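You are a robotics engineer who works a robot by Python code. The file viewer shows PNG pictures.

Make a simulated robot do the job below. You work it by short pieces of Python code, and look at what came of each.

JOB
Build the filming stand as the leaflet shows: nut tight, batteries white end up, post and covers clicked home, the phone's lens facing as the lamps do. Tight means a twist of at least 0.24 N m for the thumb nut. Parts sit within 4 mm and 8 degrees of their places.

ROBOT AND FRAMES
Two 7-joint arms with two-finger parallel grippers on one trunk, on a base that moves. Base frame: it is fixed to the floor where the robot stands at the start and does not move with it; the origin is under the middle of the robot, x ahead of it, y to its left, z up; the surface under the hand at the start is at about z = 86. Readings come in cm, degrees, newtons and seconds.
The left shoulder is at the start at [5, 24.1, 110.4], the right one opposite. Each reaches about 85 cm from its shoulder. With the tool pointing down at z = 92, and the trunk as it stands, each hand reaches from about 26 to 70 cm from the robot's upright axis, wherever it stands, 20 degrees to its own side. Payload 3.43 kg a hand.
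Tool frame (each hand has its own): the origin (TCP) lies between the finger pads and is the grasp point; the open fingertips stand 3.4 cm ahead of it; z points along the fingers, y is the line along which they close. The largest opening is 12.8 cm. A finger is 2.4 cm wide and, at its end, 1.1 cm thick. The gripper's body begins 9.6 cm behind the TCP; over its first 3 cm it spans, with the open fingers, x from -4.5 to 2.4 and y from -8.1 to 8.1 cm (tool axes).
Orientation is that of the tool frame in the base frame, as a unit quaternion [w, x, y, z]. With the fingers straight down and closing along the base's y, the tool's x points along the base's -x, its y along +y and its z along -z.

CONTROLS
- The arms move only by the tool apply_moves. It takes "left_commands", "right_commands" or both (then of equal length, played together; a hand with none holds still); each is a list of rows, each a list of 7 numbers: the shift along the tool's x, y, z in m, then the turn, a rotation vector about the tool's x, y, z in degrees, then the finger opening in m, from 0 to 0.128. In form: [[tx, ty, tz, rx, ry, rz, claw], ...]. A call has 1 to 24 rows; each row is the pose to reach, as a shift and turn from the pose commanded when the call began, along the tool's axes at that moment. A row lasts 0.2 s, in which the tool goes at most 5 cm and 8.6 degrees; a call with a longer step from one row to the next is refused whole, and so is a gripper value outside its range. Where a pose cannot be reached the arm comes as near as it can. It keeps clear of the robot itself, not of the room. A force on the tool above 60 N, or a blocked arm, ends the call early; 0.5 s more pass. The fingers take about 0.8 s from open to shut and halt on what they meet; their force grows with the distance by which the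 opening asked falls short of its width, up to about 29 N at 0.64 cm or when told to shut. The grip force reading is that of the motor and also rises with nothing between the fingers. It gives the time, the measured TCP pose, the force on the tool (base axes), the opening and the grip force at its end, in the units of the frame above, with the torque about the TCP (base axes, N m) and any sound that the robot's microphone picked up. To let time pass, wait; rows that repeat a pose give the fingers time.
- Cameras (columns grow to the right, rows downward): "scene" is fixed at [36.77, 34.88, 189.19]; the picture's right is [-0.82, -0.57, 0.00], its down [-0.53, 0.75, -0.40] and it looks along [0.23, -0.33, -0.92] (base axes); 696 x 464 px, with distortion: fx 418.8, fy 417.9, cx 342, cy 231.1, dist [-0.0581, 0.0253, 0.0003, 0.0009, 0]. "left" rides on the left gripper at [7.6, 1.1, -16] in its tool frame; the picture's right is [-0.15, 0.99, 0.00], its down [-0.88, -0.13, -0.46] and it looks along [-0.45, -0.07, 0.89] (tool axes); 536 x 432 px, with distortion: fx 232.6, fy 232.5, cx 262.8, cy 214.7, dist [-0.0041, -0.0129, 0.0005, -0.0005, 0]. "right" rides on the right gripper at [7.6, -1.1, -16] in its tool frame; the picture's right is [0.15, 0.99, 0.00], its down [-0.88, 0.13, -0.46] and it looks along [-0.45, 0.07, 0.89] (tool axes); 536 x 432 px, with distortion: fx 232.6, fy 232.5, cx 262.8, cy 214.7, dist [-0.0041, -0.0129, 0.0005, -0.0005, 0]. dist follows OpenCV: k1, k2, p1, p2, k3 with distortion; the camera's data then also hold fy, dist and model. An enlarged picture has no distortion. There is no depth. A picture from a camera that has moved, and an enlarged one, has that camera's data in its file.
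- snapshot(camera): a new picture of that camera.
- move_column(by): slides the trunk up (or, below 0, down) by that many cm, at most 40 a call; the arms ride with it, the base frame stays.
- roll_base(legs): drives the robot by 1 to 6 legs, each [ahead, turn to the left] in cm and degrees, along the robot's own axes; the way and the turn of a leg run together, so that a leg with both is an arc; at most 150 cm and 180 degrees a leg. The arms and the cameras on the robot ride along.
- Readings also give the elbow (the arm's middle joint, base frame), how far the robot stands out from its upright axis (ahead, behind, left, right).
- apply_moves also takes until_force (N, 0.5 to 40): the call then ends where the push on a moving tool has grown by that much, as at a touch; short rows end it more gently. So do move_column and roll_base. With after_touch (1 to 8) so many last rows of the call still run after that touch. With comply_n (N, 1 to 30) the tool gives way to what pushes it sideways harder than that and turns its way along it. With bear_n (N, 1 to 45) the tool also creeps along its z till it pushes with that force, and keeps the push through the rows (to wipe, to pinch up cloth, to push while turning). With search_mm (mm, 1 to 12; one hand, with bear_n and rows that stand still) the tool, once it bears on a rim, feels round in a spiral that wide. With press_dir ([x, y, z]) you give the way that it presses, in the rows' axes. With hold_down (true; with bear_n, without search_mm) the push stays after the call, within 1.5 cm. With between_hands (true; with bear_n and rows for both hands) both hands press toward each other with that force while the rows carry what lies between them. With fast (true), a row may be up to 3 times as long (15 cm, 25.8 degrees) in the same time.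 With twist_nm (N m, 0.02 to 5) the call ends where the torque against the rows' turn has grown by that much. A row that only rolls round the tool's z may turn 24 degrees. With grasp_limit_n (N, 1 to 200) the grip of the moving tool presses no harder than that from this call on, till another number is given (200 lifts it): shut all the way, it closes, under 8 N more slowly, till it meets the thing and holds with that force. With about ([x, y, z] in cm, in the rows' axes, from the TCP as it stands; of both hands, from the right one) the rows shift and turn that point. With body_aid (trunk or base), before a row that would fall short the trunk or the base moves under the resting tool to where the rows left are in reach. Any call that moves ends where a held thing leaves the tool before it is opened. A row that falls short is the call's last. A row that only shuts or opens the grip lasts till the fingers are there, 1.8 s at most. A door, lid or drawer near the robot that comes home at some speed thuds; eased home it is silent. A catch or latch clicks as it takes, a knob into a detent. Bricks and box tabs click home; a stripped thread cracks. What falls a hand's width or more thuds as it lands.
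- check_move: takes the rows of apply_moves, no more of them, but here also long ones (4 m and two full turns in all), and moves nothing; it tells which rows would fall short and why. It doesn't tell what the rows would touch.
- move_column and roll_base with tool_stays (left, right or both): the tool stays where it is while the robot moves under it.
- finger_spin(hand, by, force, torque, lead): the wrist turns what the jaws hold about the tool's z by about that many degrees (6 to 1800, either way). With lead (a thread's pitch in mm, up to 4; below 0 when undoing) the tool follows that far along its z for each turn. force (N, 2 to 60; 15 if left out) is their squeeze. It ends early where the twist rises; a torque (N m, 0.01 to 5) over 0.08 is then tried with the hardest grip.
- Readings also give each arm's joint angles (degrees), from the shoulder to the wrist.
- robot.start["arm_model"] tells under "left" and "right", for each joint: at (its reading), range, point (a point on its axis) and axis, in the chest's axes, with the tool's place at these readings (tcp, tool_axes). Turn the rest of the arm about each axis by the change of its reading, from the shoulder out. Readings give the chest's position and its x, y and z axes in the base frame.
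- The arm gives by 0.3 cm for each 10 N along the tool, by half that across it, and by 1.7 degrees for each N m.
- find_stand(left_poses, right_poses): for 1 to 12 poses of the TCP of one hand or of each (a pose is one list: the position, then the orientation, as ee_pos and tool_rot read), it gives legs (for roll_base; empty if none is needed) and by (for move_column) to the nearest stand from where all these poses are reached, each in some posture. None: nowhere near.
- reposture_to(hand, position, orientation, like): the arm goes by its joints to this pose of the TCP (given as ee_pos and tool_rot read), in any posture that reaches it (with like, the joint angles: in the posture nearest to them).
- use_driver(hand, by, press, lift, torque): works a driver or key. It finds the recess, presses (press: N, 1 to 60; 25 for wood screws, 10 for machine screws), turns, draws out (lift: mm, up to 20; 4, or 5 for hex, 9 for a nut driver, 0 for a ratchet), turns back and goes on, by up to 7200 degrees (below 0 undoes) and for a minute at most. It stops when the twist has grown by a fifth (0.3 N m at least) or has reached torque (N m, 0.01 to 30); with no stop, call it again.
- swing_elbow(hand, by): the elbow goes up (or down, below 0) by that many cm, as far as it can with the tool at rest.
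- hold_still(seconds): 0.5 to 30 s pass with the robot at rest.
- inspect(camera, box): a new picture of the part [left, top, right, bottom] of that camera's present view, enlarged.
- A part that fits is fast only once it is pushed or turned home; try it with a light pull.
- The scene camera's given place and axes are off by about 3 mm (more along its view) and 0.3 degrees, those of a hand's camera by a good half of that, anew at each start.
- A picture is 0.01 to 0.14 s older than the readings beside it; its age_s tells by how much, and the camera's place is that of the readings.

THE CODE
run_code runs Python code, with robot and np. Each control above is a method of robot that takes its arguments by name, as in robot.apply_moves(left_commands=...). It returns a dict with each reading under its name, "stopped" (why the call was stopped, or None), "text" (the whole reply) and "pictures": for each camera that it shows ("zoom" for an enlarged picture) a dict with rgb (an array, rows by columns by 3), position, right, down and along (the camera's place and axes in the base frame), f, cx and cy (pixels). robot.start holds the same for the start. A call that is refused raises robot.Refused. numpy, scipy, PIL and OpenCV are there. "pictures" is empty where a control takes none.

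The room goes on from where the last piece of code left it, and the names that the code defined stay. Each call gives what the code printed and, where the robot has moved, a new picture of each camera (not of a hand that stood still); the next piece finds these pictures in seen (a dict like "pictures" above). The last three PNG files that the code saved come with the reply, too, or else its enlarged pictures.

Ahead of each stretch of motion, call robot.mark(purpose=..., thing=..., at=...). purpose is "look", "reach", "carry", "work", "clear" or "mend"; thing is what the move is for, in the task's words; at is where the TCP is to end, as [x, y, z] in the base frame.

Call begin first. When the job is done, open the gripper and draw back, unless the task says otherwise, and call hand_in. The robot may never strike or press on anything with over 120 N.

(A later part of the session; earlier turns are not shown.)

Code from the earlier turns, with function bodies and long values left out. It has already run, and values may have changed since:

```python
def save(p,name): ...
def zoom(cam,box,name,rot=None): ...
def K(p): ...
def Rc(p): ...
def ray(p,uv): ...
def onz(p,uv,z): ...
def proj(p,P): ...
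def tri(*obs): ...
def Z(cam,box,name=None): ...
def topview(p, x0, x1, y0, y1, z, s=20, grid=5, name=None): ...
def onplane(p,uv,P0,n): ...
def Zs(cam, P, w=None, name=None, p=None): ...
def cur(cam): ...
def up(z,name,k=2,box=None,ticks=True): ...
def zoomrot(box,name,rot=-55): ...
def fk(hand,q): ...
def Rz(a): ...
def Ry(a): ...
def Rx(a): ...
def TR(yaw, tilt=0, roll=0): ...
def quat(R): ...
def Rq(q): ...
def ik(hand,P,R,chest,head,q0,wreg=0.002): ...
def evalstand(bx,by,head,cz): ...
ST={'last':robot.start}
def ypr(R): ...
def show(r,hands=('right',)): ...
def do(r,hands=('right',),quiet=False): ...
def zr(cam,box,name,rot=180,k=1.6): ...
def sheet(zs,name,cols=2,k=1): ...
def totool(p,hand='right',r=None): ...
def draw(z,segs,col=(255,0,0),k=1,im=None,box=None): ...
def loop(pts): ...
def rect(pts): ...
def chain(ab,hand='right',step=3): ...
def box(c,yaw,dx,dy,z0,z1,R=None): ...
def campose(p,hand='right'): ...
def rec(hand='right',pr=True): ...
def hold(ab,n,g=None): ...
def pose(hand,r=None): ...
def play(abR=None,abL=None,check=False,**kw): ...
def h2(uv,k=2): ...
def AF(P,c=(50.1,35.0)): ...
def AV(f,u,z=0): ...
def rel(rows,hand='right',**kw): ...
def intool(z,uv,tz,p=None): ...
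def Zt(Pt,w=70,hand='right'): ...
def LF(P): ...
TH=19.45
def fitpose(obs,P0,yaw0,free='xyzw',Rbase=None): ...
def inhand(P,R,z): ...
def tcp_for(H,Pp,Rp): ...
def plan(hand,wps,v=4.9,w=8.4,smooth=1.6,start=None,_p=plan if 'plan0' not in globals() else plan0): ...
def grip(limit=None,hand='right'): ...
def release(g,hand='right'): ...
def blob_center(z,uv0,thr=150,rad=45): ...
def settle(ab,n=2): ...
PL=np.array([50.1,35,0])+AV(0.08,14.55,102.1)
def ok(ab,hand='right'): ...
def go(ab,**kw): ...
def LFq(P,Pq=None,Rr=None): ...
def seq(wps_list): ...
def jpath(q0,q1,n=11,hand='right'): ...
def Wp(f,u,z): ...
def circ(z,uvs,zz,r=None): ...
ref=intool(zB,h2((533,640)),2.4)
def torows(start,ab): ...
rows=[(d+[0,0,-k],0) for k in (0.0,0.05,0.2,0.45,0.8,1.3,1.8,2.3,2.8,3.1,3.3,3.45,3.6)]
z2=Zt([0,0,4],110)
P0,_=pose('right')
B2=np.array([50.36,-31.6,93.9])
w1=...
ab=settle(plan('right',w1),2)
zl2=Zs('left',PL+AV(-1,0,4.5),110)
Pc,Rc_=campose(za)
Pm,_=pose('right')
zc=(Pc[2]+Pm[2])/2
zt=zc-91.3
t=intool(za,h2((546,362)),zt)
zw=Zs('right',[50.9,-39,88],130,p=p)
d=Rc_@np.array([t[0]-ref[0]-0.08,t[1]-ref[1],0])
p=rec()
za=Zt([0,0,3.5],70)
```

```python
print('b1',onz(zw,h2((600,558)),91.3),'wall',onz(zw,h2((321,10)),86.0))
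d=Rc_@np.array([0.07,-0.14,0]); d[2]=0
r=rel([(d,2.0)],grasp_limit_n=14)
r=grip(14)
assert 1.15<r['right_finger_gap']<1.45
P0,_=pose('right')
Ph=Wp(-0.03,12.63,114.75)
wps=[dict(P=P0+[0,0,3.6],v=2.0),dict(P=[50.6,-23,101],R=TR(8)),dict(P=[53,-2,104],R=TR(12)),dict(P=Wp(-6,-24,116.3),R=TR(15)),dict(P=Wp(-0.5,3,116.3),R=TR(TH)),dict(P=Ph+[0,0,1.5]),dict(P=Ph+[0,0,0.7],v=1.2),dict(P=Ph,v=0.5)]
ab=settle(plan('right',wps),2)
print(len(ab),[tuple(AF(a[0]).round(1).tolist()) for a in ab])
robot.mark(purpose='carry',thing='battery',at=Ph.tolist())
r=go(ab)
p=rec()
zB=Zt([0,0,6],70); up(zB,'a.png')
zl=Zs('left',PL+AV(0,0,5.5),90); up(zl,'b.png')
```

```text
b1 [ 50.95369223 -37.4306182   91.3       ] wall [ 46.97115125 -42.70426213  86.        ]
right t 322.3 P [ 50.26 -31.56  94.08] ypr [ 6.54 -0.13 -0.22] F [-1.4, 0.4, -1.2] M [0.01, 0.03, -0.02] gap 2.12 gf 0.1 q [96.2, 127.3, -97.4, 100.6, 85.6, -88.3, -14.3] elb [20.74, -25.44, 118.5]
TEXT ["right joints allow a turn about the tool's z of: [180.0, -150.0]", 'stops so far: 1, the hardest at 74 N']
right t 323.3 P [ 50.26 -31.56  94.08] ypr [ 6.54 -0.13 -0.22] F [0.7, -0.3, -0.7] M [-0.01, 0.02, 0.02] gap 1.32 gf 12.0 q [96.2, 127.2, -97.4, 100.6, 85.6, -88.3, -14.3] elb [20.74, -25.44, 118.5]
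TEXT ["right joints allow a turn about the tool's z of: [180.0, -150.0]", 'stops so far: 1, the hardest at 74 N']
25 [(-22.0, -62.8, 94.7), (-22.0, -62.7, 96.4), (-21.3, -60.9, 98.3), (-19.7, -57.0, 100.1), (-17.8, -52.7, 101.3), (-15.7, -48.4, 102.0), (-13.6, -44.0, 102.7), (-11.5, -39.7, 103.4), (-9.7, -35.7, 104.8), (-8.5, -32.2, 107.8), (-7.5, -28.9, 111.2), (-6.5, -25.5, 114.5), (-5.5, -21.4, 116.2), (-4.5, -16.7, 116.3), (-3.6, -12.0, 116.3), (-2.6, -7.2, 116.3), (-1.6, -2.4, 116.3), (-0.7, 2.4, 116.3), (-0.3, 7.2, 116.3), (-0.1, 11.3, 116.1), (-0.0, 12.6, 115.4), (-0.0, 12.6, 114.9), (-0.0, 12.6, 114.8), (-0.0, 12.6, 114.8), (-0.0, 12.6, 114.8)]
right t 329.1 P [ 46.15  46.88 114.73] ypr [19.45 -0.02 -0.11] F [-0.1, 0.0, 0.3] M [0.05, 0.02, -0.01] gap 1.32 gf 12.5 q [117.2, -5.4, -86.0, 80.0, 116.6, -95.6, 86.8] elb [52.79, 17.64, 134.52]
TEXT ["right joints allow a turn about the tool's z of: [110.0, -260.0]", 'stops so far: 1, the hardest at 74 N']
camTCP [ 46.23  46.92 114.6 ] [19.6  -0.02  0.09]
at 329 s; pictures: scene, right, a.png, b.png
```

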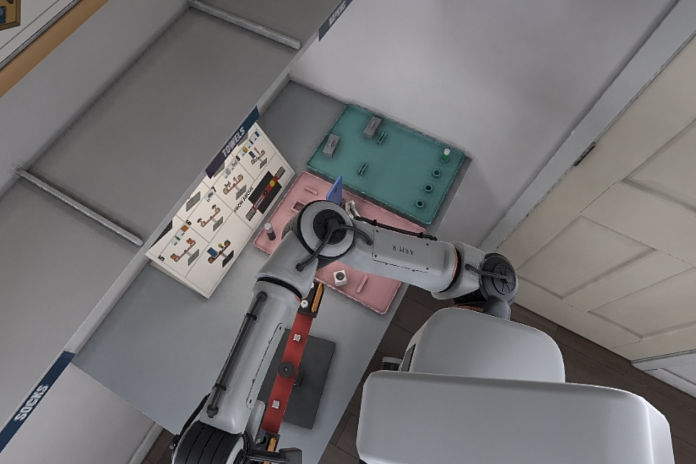

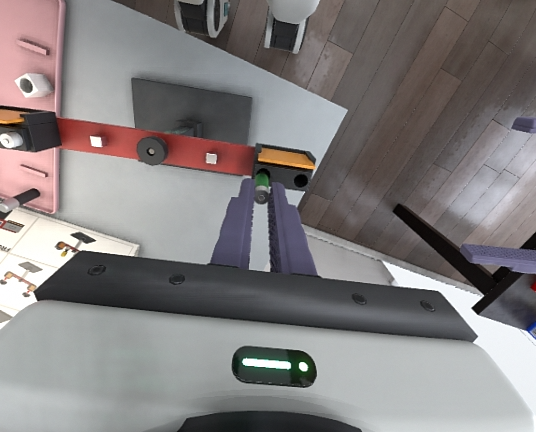

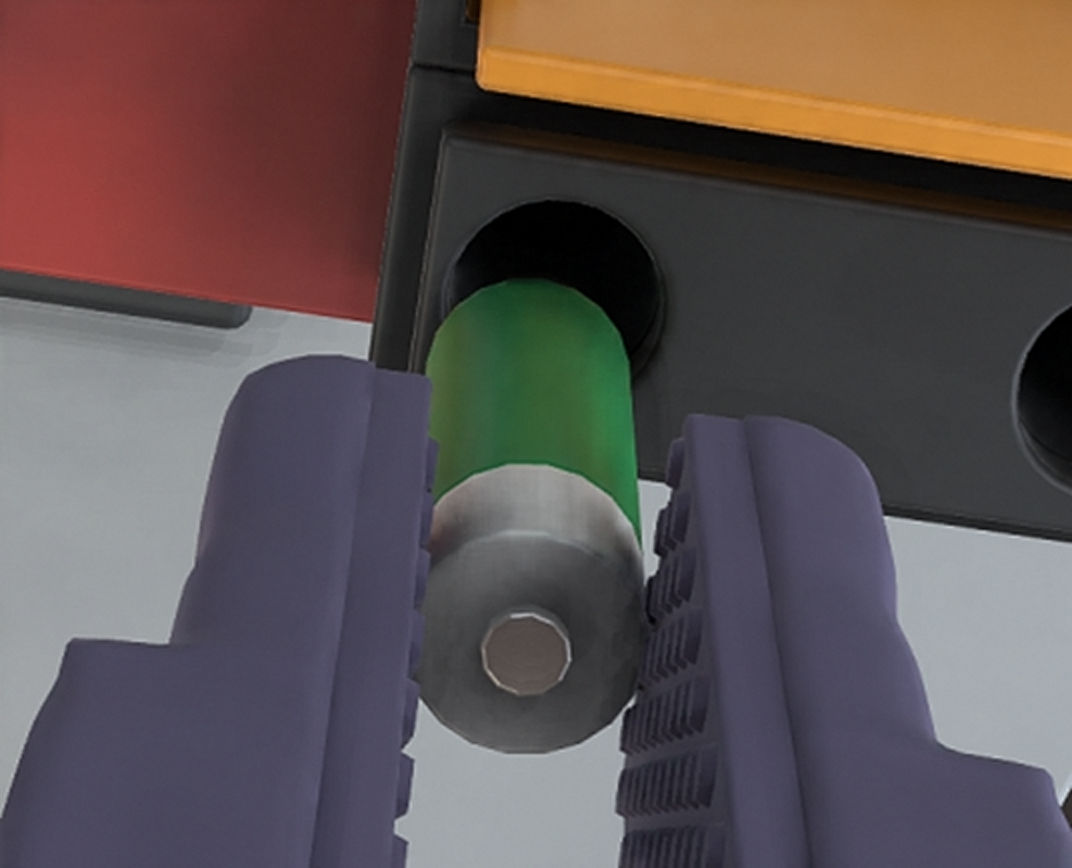

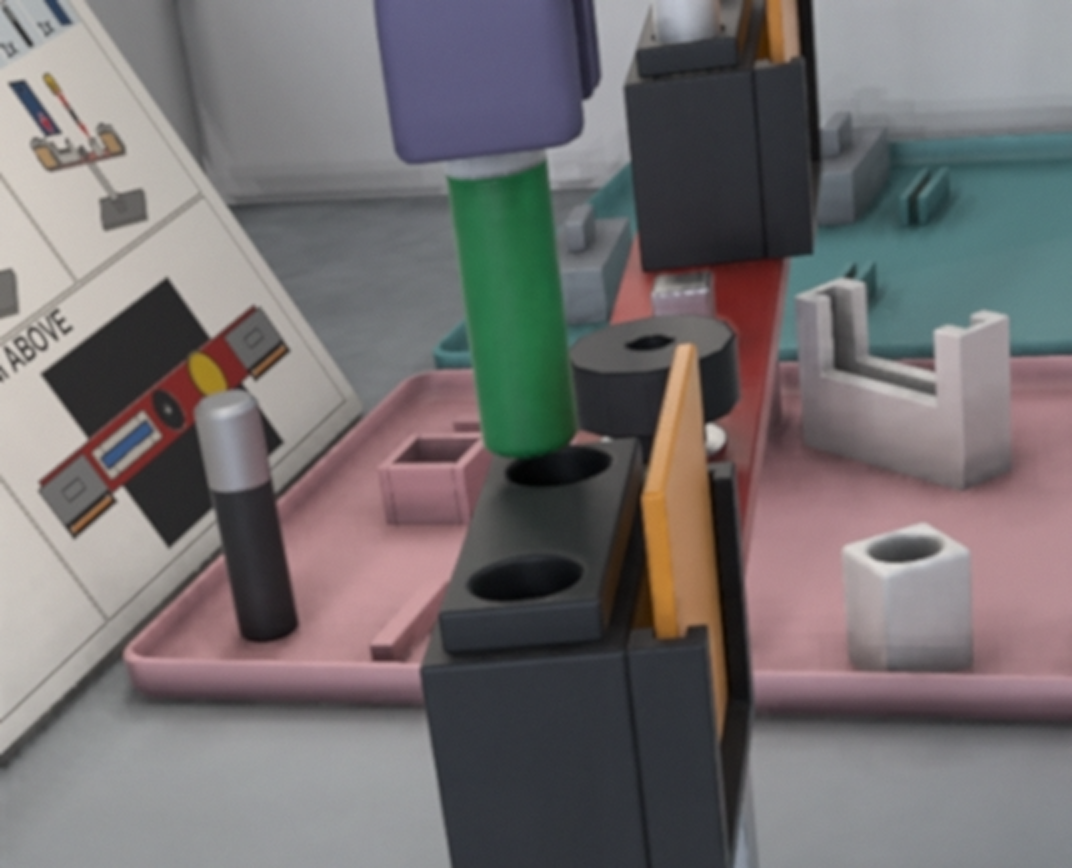

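```python
d=AV(-0.25,0.07,-0.22)
r=rel([(d,0)]*4)
p=rec()
zB=Zt([0,0,6],70); up(zB,'a.png')
zl=Zs('left',PL+AV(0,-2,4.8),50); up(zl,'b.png')
```

```text
right t 330.0 P [ 45.81  46.79 114.44] ypr [19.45 -0.    0.  ] F [-1.0, -0.1, 0.7] M [0.01, -0.02, 0.02] gap 1.32 gf 12.0 q [117.2, -5.4, -85.9, 80.7, 116.6, -95.3, 87.5] elb [53.05, 17.98, 134.39]
TEXT ["right joints allow a turn about the tool's z of: [110.0, -260.0]", 'stops so far: 1, the hardest at 74 N']
camTCP [ 45.99  46.8  114.51] [19.55  0.11  0.18]
at 330 s; pictures: scene, right, a.png, b.png
```

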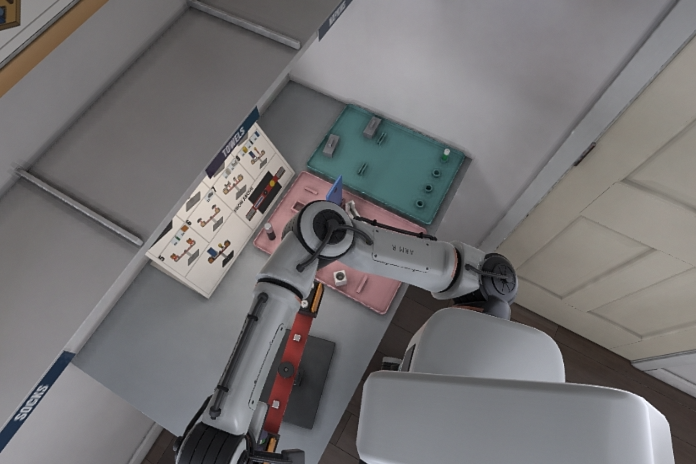

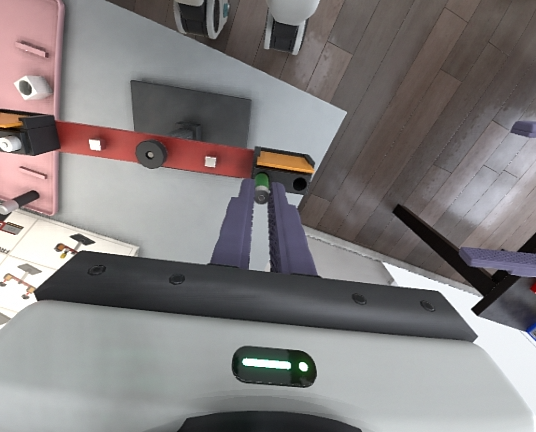

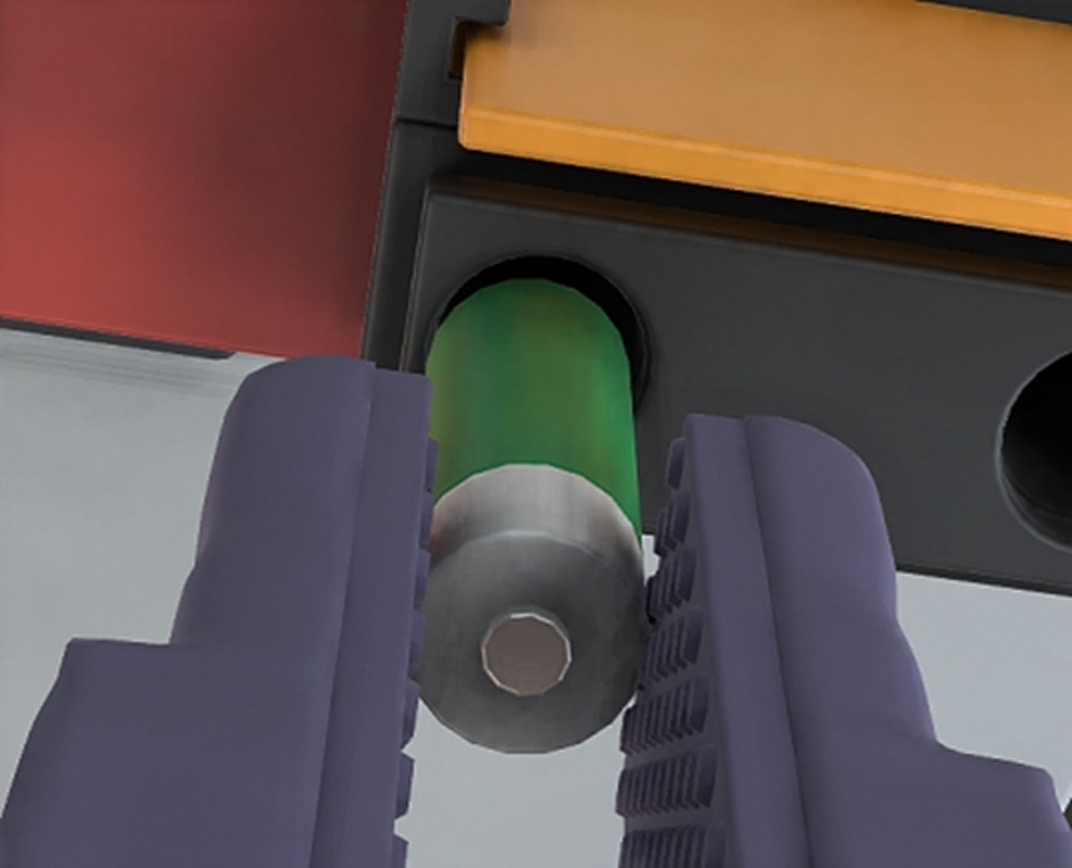

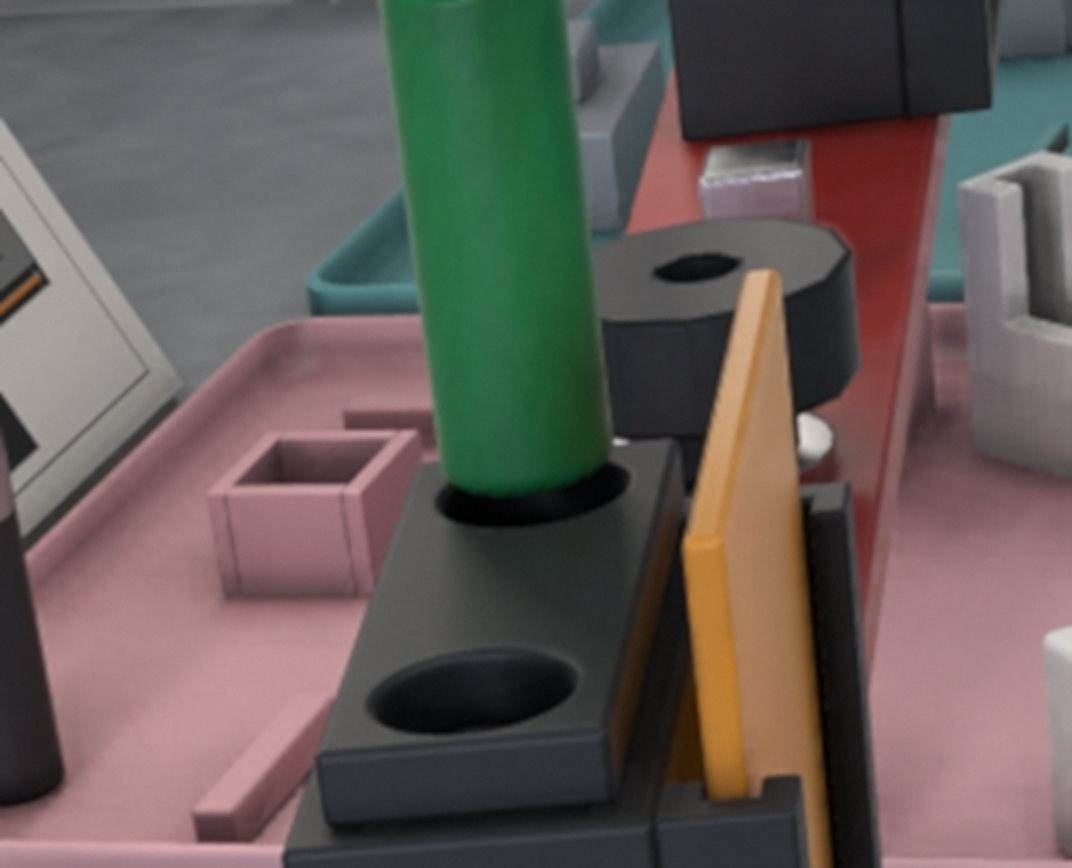

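```python
d=AV(-0.02,0.05,0)
robot.mark(purpose='carry',thing='battery',at=[45.85,46.85,110.35])
rows=[(d+[0,0,-k],0) for k in (0.1,0.3,0.6,1.0,1.5,2.0,2.5,3.0,3.4,3.7,3.95,4.15)]
r=rel(rows,until_force=3.0)
p=rec()
z=Zt([0,0,4],70); up(z,'a.png'); 
zl=Zs('left',PL+AV(0,0,5.5),90); up(zl,'b.png')
```

```text
right t 332.9 P [ 45.79  46.79 110.62] ypr [19.45 -0.    0.  ] F [0.1, -0.1, 0.3] M [-0.01, 0.01, -0.01] gap 1.32 gf 12.5 q [113.6, -5.0, -88.5, 84.9, 113.5, -91.4, 89.6] elb [53.74, 17.59, 132.58]
TEXT ["right joints allow a turn about the tool's z of: [110.0, -260.0]", 'stops so far: 1, the hardest at 74 N']
camTCP [ 45.73  46.69 110.5 ] [19.54 -0.05  0.11]
at 333 s; pictures: scene, right, a.png, b.png
```

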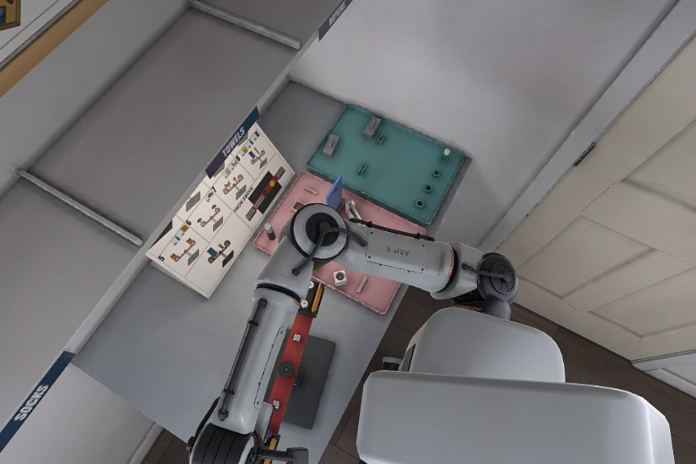

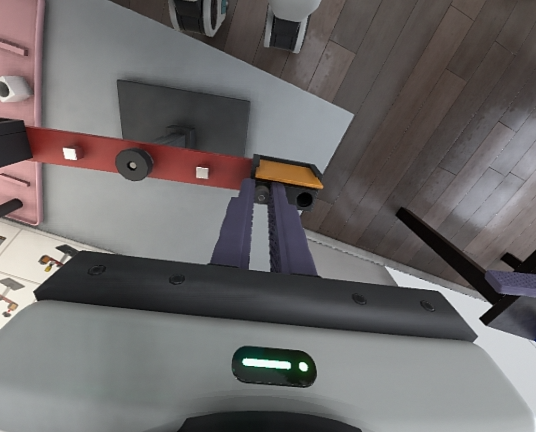

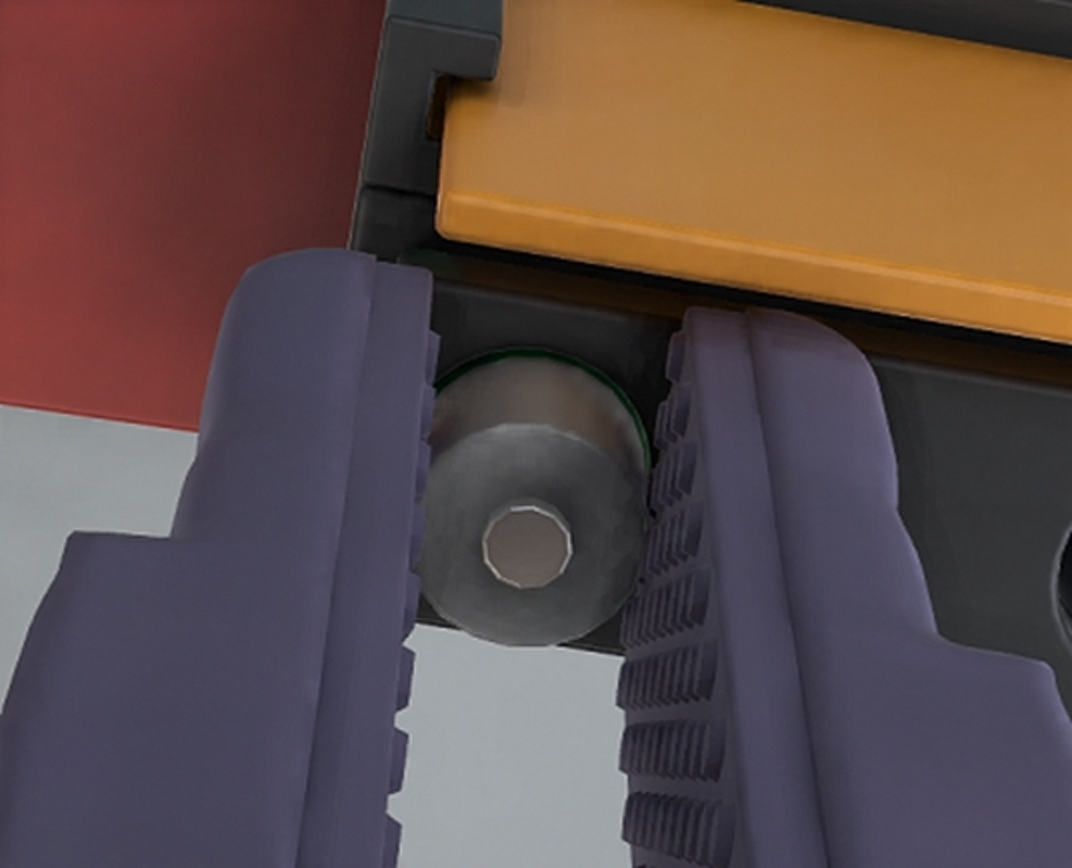

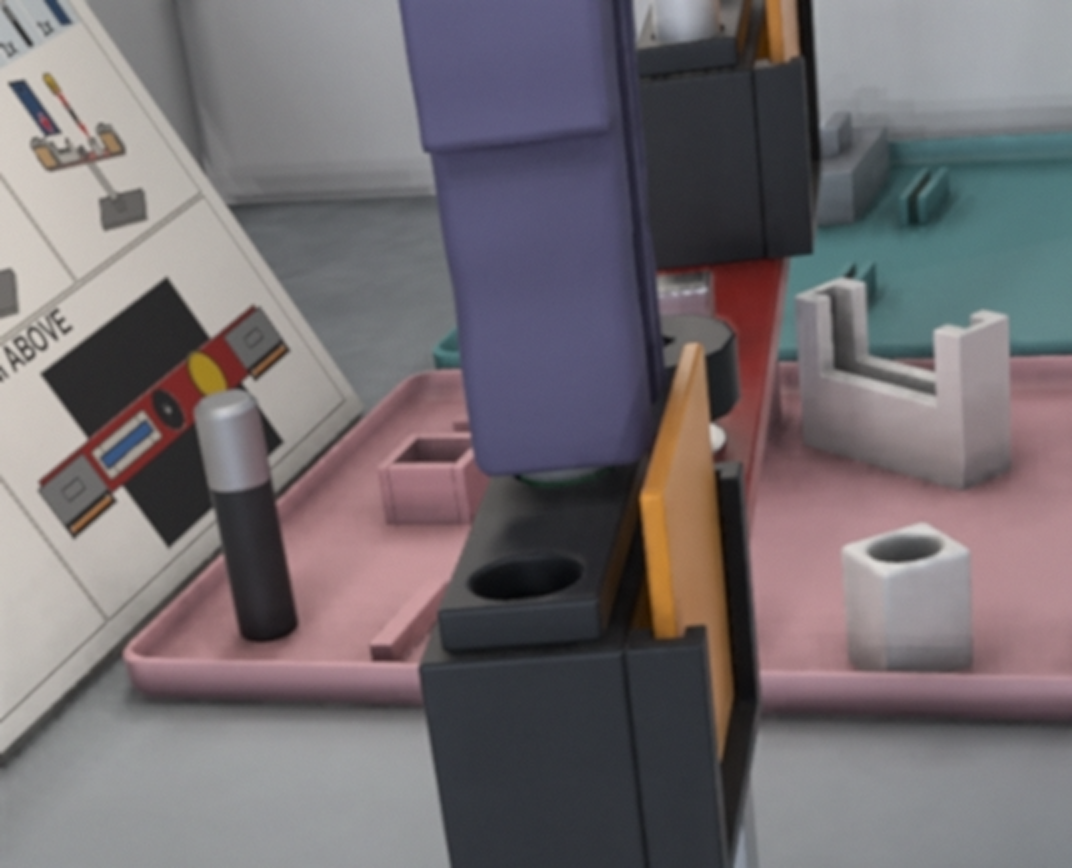

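```python
robot.mark(purpose='clear',thing='battery',at=[45.8,46.8,113.5])
r=release(2.6)
P0,_=pose('right')
RB1=TR(-84,7); B1=np.array([50.97,-37.25,90.85])-3.1*RB1[:,2]; print(B1)
w1=[dict(P=P0+[0,0,3.0],v=2.0),dict(P=Wp(-3,3,113.6),R=TR(14)),dict(P=Wp(-7,-22,113),R=TR(-8)),dict(P=[53,-1,104],R=TR(-26,2)),dict(P=[51,-27,100],R=TR(-76,6.5)),dict(P=B1+[0,0.5,3.6],R=RB1,v=4),dict(P=B1+[0,0,2.5],v=1.5),dict(P=B1+[0,0,1.6],v=0.9)]
ab=settle(plan('right',w1),2); print(len(ab)); chain(ab,step=4)
robot.mark(purpose='reach',thing='battery',at=B1.tolist())
r=go(ab)
p=rec()
za=Zt([0,0,3.5],70); up(za,'a.png')
zl2=Zs('left',PL+AV(0,0,5.5),90); up(zl2,'b.png')
```

```text
right t 333.7 P [ 45.8   46.8  110.61] ypr [19.45 -0.    0.  ] F [-0.4, 0.8, -0.2] M [0.0, 0.02, -0.01] gap 2.6 gf 0.0 q [113.5, -5.0, -88.5, 84.9, 113.4, -91.4, 89.6] elb [53.74, 17.59, 132.58]
TEXT ["right joints allow a turn about the tool's z of: [110.0, -260.0]", 'stops so far: 1, the hardest at 74 N']
[ 50.93050967 -36.87427464  93.92689307]
26
[ 45.8  46.8 111.2] 0.0 [114.  -5. -88.  84. 114. -92.  89.] elb [ 54.  18. 133.] wr [ 46.  47. 135.]
[ 46.8  33.9 113.5] 0.0 [118.  18. -86. 110. 119. -93. 101.] elb [ 56.   6. 134.] wr [ 47.  34. 137.]
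[ 50.3  14.8 113. ] 0.0 [ 120.   58.  -85.  131.  122. -101.  102.] elb [ 52. -14. 130.] wr [ 50.  15. 137.]
[ 52.8  -1.6 104.3] 0.0 [ 112.   98.  -92.  139.  101. -106.   89.] elb [ 37. -26. 119.] wr [ 52.  -1. 128.]
[ 51.6 -18.7 101.3] 0.0 [ 108.  124.  -90.  127.   86. -107.   81.] elb [ 24. -26. 116.] wr [ 51. -17. 125.]
[ 50.9 -34.7  97.9] 0.0 [105. 127. -93. 100.  76. -99.  73.] elb [ 22. -25. 116.] wr [ 51. -32. 121.]
[ 50.9 -36.9  95.5] 0.0 [106. 126. -97.  95.  74. -95.  71.] elb [ 22. -26. 116.] wr [ 51. -34. 119.]
[ 50.9 -36.9  95.5] 0.0 [106. 126. -97.  95.  74. -95.  71.] elb [ 22. -26. 116.] wr [ 51. -34. 119.]
right t 339.4 P [ 50.82 -37.08  95.24] ypr [-84.07   6.82  -0.03] F [0.0, -0.6, 0.3] M [0.03, 0.01, 0.01] gap 2.6 gf 0.1 q [92.4, 125.2, -93.2, 93.9, 82.1, -86.8, 71.8] elb [21.71, -26.05, 119.38]
TEXT ["right joints allow a turn about the tool's z of: [100.0, -240.0]", 'stops so far: 1, the hardest at 74 N']
camTCP [ 50.67 -37.29  95.49] [-84.08   6.92  -0.09]
at 339 s; pictures: scene, right, a.png, b.png
```

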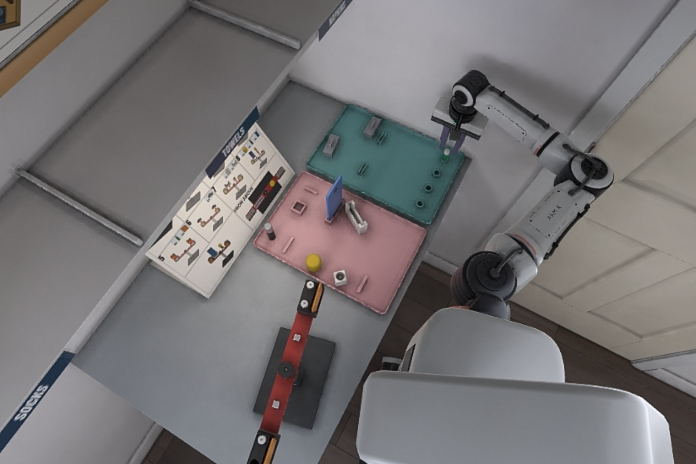

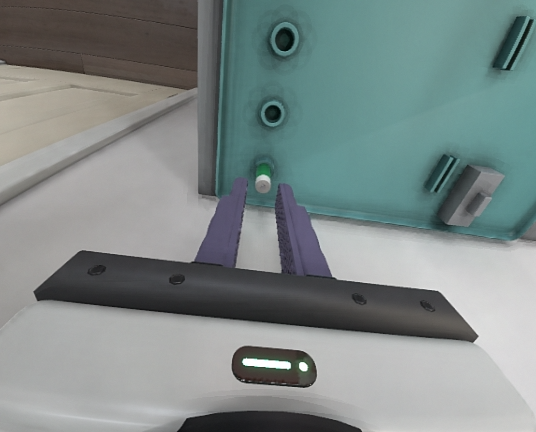

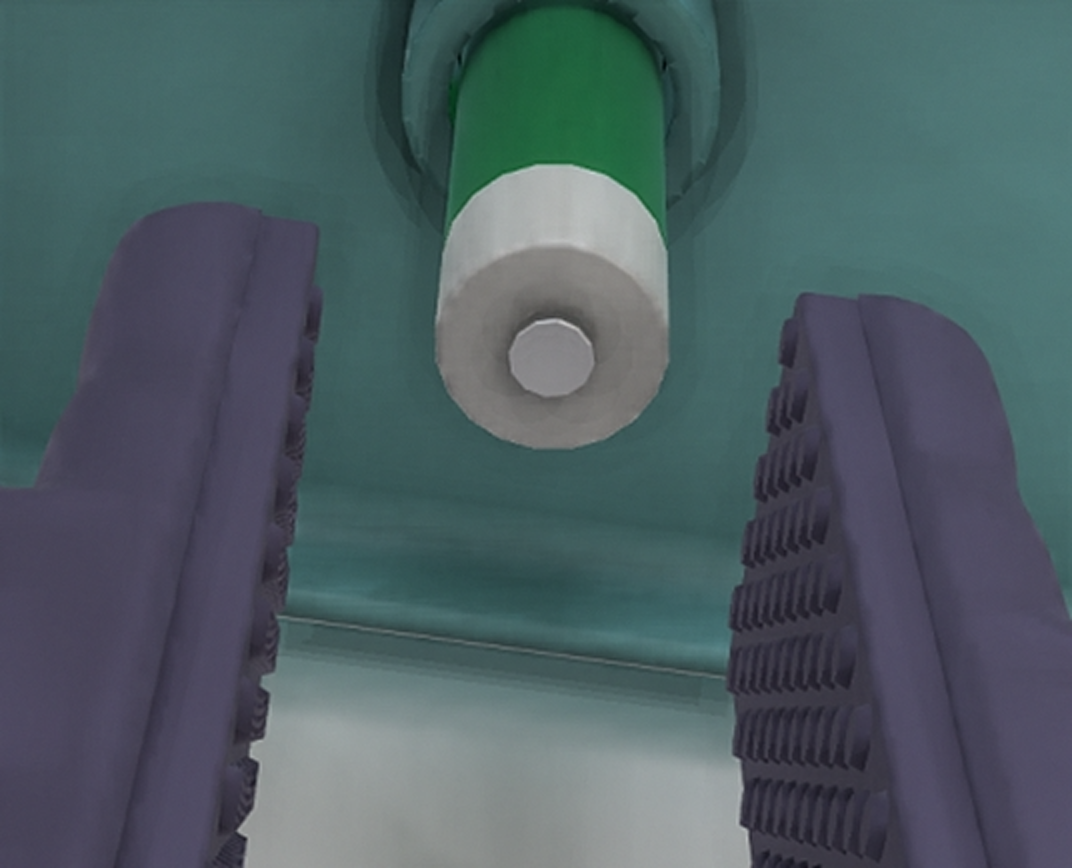

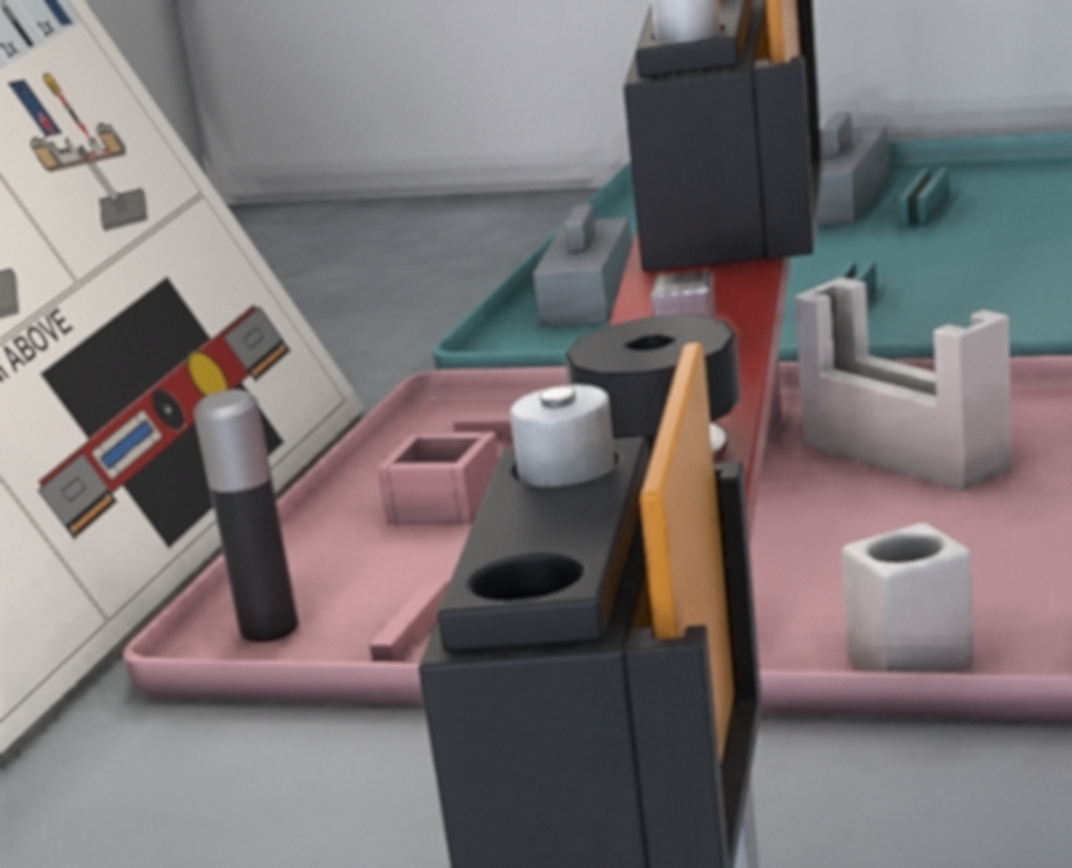

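```python
Pc,Rc_=campose(za); Pm,_=pose('right'); zc=(Pc[2]+Pm[2])/2
top=onz(za,h2((552,346)),91.3+Pc[2]-zc); print(top)
tgt=top+[0,0,-0.45]-Rc_@np.array([ref[0],ref[1],3.1]); d=tgt-Pc; print(d)
d=d*[0.6,0.6,1]; print(d)
r=rel([(d*[1,1,0.5],2.6),(d,2.6),(d,2.6)])
p=rec(); za=Zt([0,0,3.5],70); up(za,'a.png')
```

```text
[ 50.76141669 -37.44744184  91.3       ]
[ 0.04273767  0.16721075 -1.55358853]
[ 0.0256426   0.10032645 -1.55358853]
right t 340.1 P [ 50.81 -36.97  93.79] ypr [-84.06   6.9   -0.11] F [-0.7, -0.4, 0.2] M [0.02, -0.02, -0.03] gap 2.6 gf 0.2 q [92.6, 125.1, -95.9, 94.0, 81.8, -84.3, 72.3] elb [21.73, -26.06, 119.24]
TEXT ["right joints allow a turn about the tool's z of: [100.0, -240.0]", 'stops so far: 1, the hardest at 74 N']
camTCP [ 50.72 -37.09  93.99] [-84.07   6.8   -0.08]
at 340 s; pictures: scene, right, a.png
```

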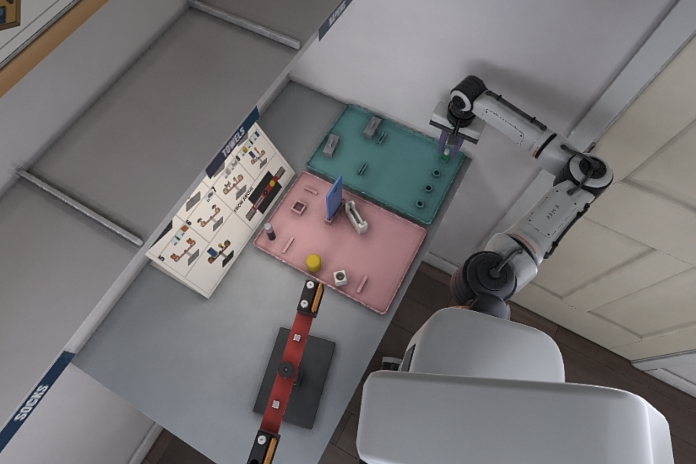

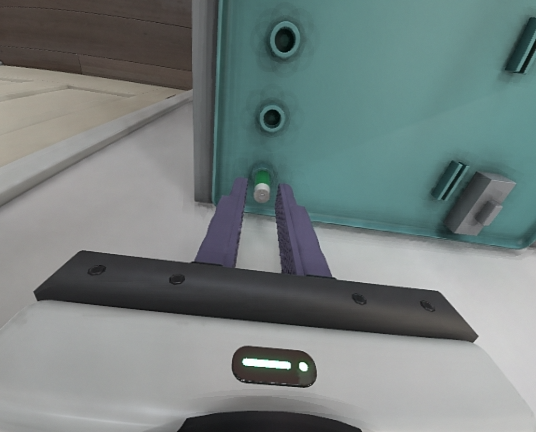

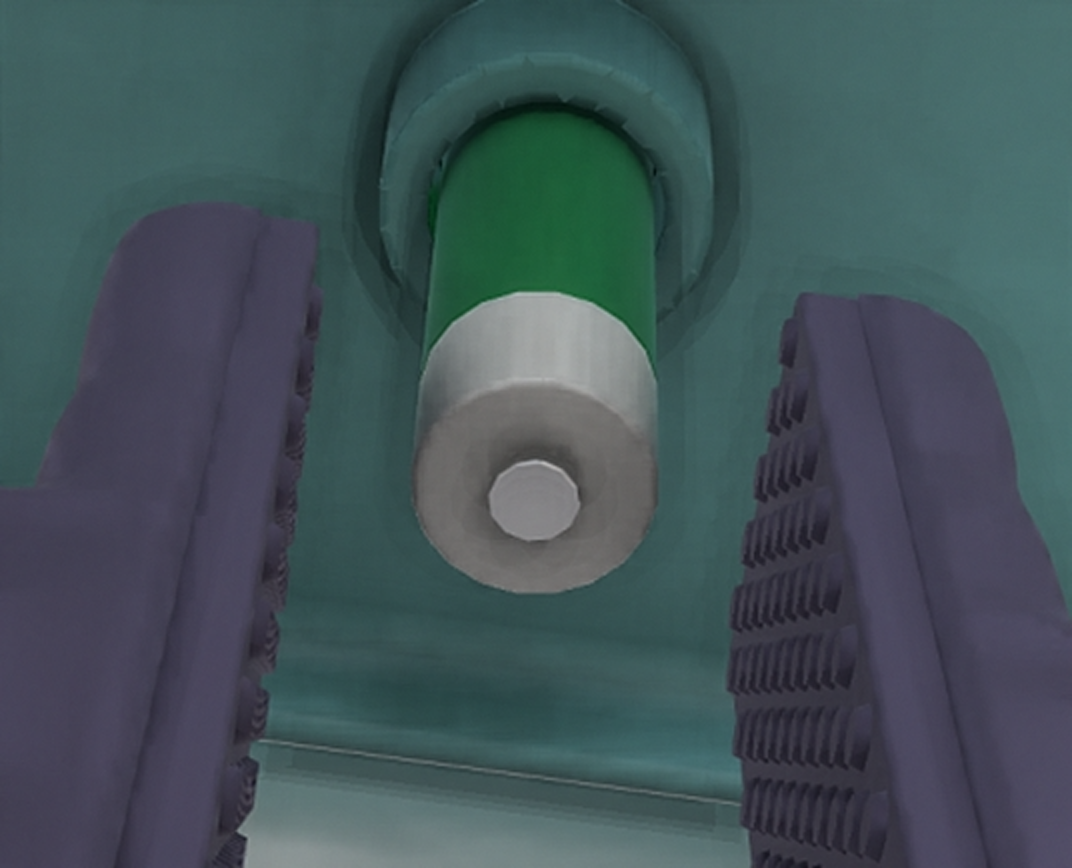

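```python
r=grip(14)
assert 1.15<r['right_finger_gap']<1.45
P0,Rn=pose('right')
Ph=Wp(-0.43,16.68,114.6); RH=TR(TH,6.9)
wps=[dict(P=P0+[0,0,3.6],v=2.0),dict(P=[51,-28,101],R=TR(-76,6.9)),dict(P=[53,-2,104],R=TR(-36,6.9)),dict(P=Wp(-6,-24,116.3),R=TR(-10,6.9)),dict(P=Wp(-0.9,5,116.5),R=RH),dict(P=Ph+[0,0,1.8]),dict(P=Ph+[0,0,0.7],v=1.2),dict(P=Ph,v=0.5)]
ab=settle(plan('right',wps),2)
print(len(ab),[tuple(AF(a[0]).round(1).tolist()) for a in ab])
robot.mark(purpose='carry',thing='battery',at=Ph.tolist())
r=go(ab)
p=rec()
zB=Zt([0.5,0,6],70); up(zB,'a.png')
zl=Zs('left',PL+AV(0,2,5.5),60); up(zl,'b.png')
```

```text
right t 341.5 P [ 50.82 -36.97  93.8 ] ypr [-84.07   6.91   0.05] F [0.2, 0.2, 1.3] M [0.0, 0.03, 0.03] gap 1.33 gf 12.3 q [92.6, 125.1, -95.9, 94.0, 81.8, -84.2, 72.3] elb [21.73, -26.06, 119.24]
TEXT ["right joints allow a turn about the tool's z of: [100.0, -240.0]", 'stops so far: 1, the hardest at 74 N']
28 [(-23.3, -68.1, 94.4), (-23.3, -68.1, 96.0), (-22.7, -66.5, 97.9), (-21.3, -62.8, 99.7), (-19.6, -58.6, 101.0), (-17.8, -54.4, 101.7), (-15.9, -50.1, 102.2), (-14.0, -45.8, 102.8), (-12.1, -41.5, 103.3), (-10.3, -37.3, 104.1), (-8.9, -33.7, 106.3), (-8.0, -30.5, 109.6), (-7.0, -27.3, 112.9), (-6.1, -23.8, 115.5), (-5.2, -19.5, 116.3), (-4.4, -14.9, 116.4), (-3.6, -10.2, 116.4), (-2.8, -5.6, 116.4), (-1.9, -0.9, 116.5), (-1.2, 3.7, 116.5), (-0.8, 8.4, 116.5), (-0.6, 13.1, 116.4), (-0.4, 16.1, 116.0), (-0.4, 16.7, 115.2), (-0.4, 16.7, 114.8), (-0.4, 16.7, 114.6), (-0.4, 16.7, 114.6), (-0.4, 16.7, 114.6)]
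right t 347.8 P [ 44.18  50.86 114.6 ] ypr [19.61  6.84 -0.14] F [0.1, 0.0, -0.5] M [0.01, -0.01, 0.0] gap 1.33 gf 11.6 q [117.2, -13.3, -84.0, 76.8, 109.1, -95.4, 91.2] elb [50.36, 21.4, 134.37]
TEXT ["right joints allow a turn about the tool's z of: [80.0, -260.0]", 'stops so far: 1, the hardest at 74 N']
camTCP [ 44.25  50.71 114.56] [19.67  6.92 -0.05]
at 348 s; pictures: scene, right, a.png, b.png
```

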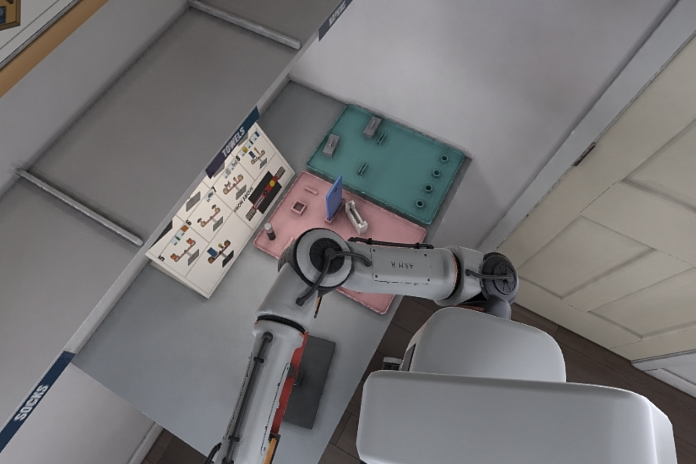

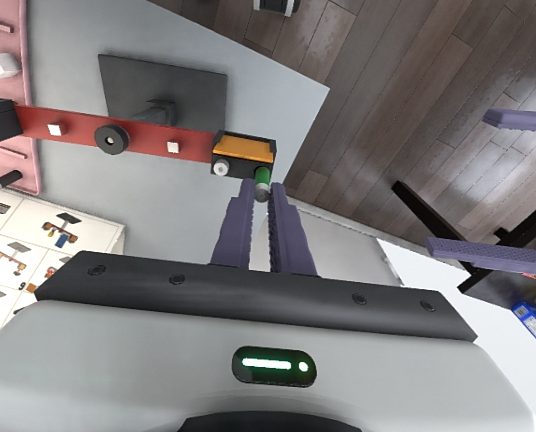

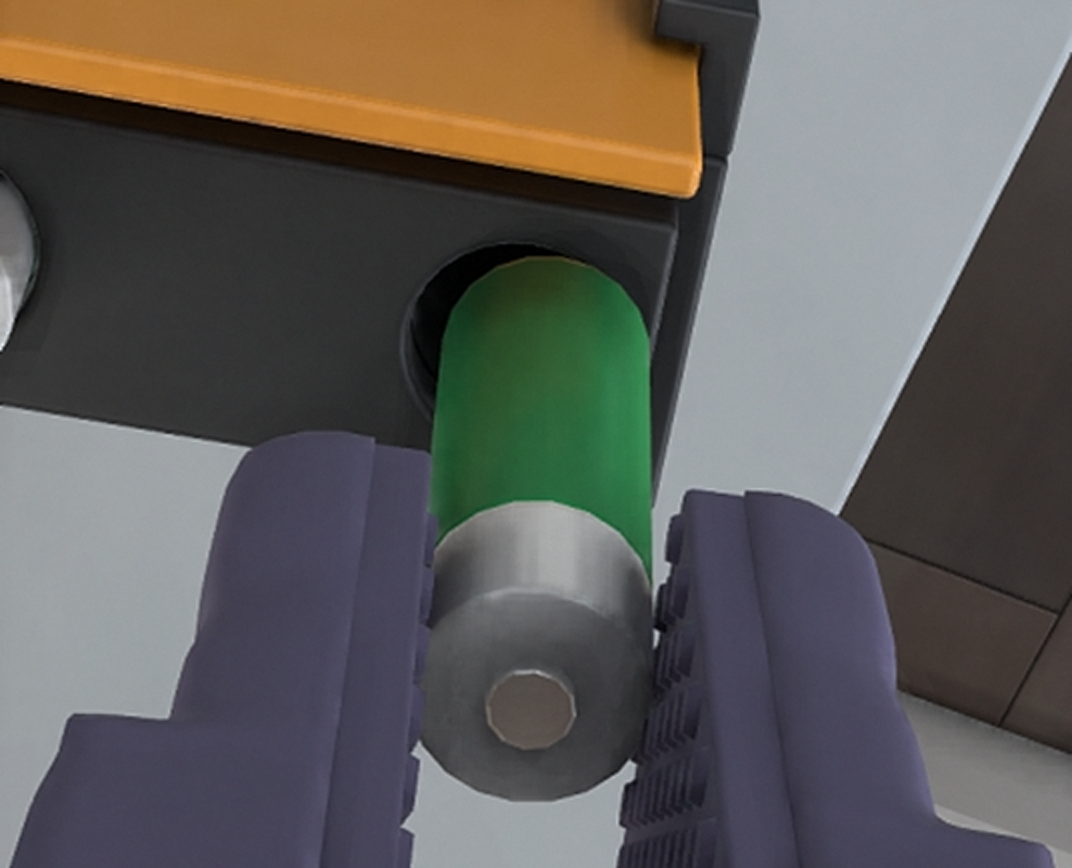

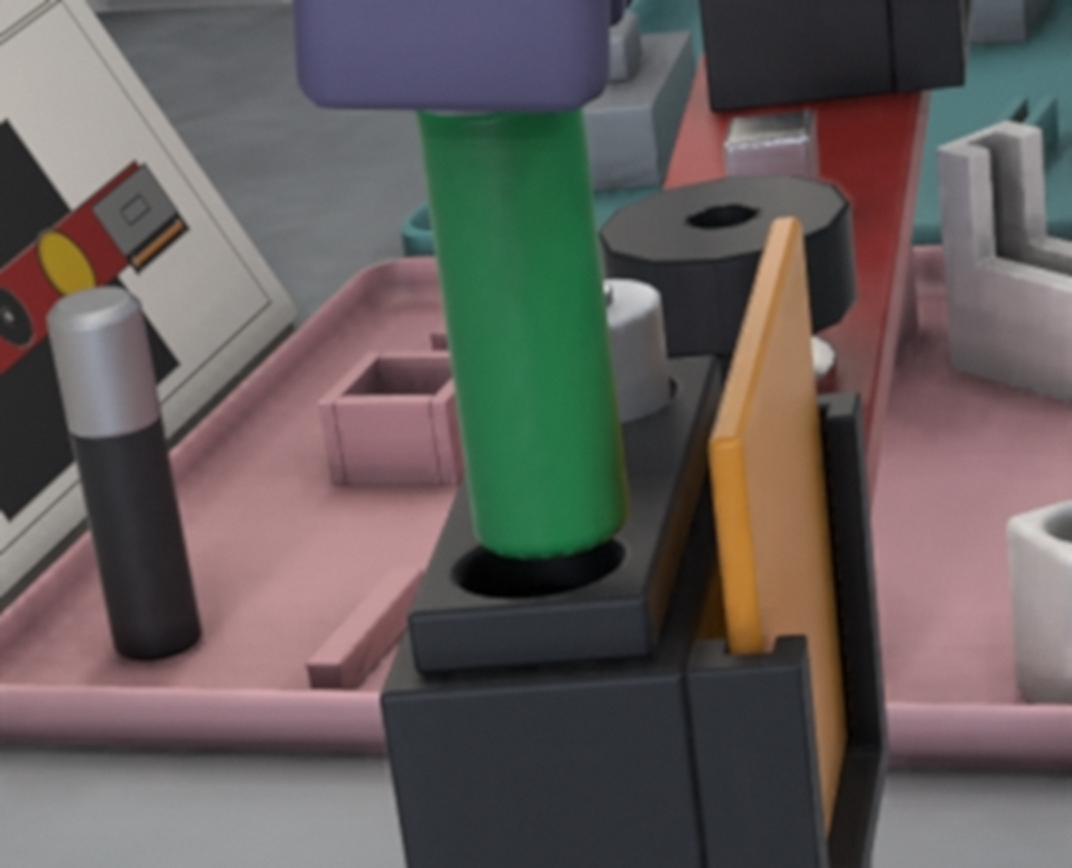

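```python
d=AV(0.18,-0.16,-0.22)
r=rel([(d,0)]*4)
p=rec()
zB=Zt([0.5,0,6],70); up(zB,'a.png')
zl=Zs('left',PL+AV(0,2,5.5),60); up(zl,'b.png')
```

```text
right t 348.7 P [ 44.43  50.74 114.41] ypr [19.61  6.86 -0.02] F [0.0, -0.4, -0.3] M [-0.02, 0.0, -0.01] gap 1.33 gf 12.1 q [116.9, -13.0, -84.2, 77.2, 108.9, -95.2, 91.1] elb [50.8, 21.21, 134.4]
TEXT ["right joints allow a turn about the tool's z of: [80.0, -260.0]", 'stops so far: 1, the hardest at 74 N']
camTCP [ 44.45  50.69 114.33] [19.55  6.92 -0.06]
at 349 s; pictures: scene, a.png, b.png
```

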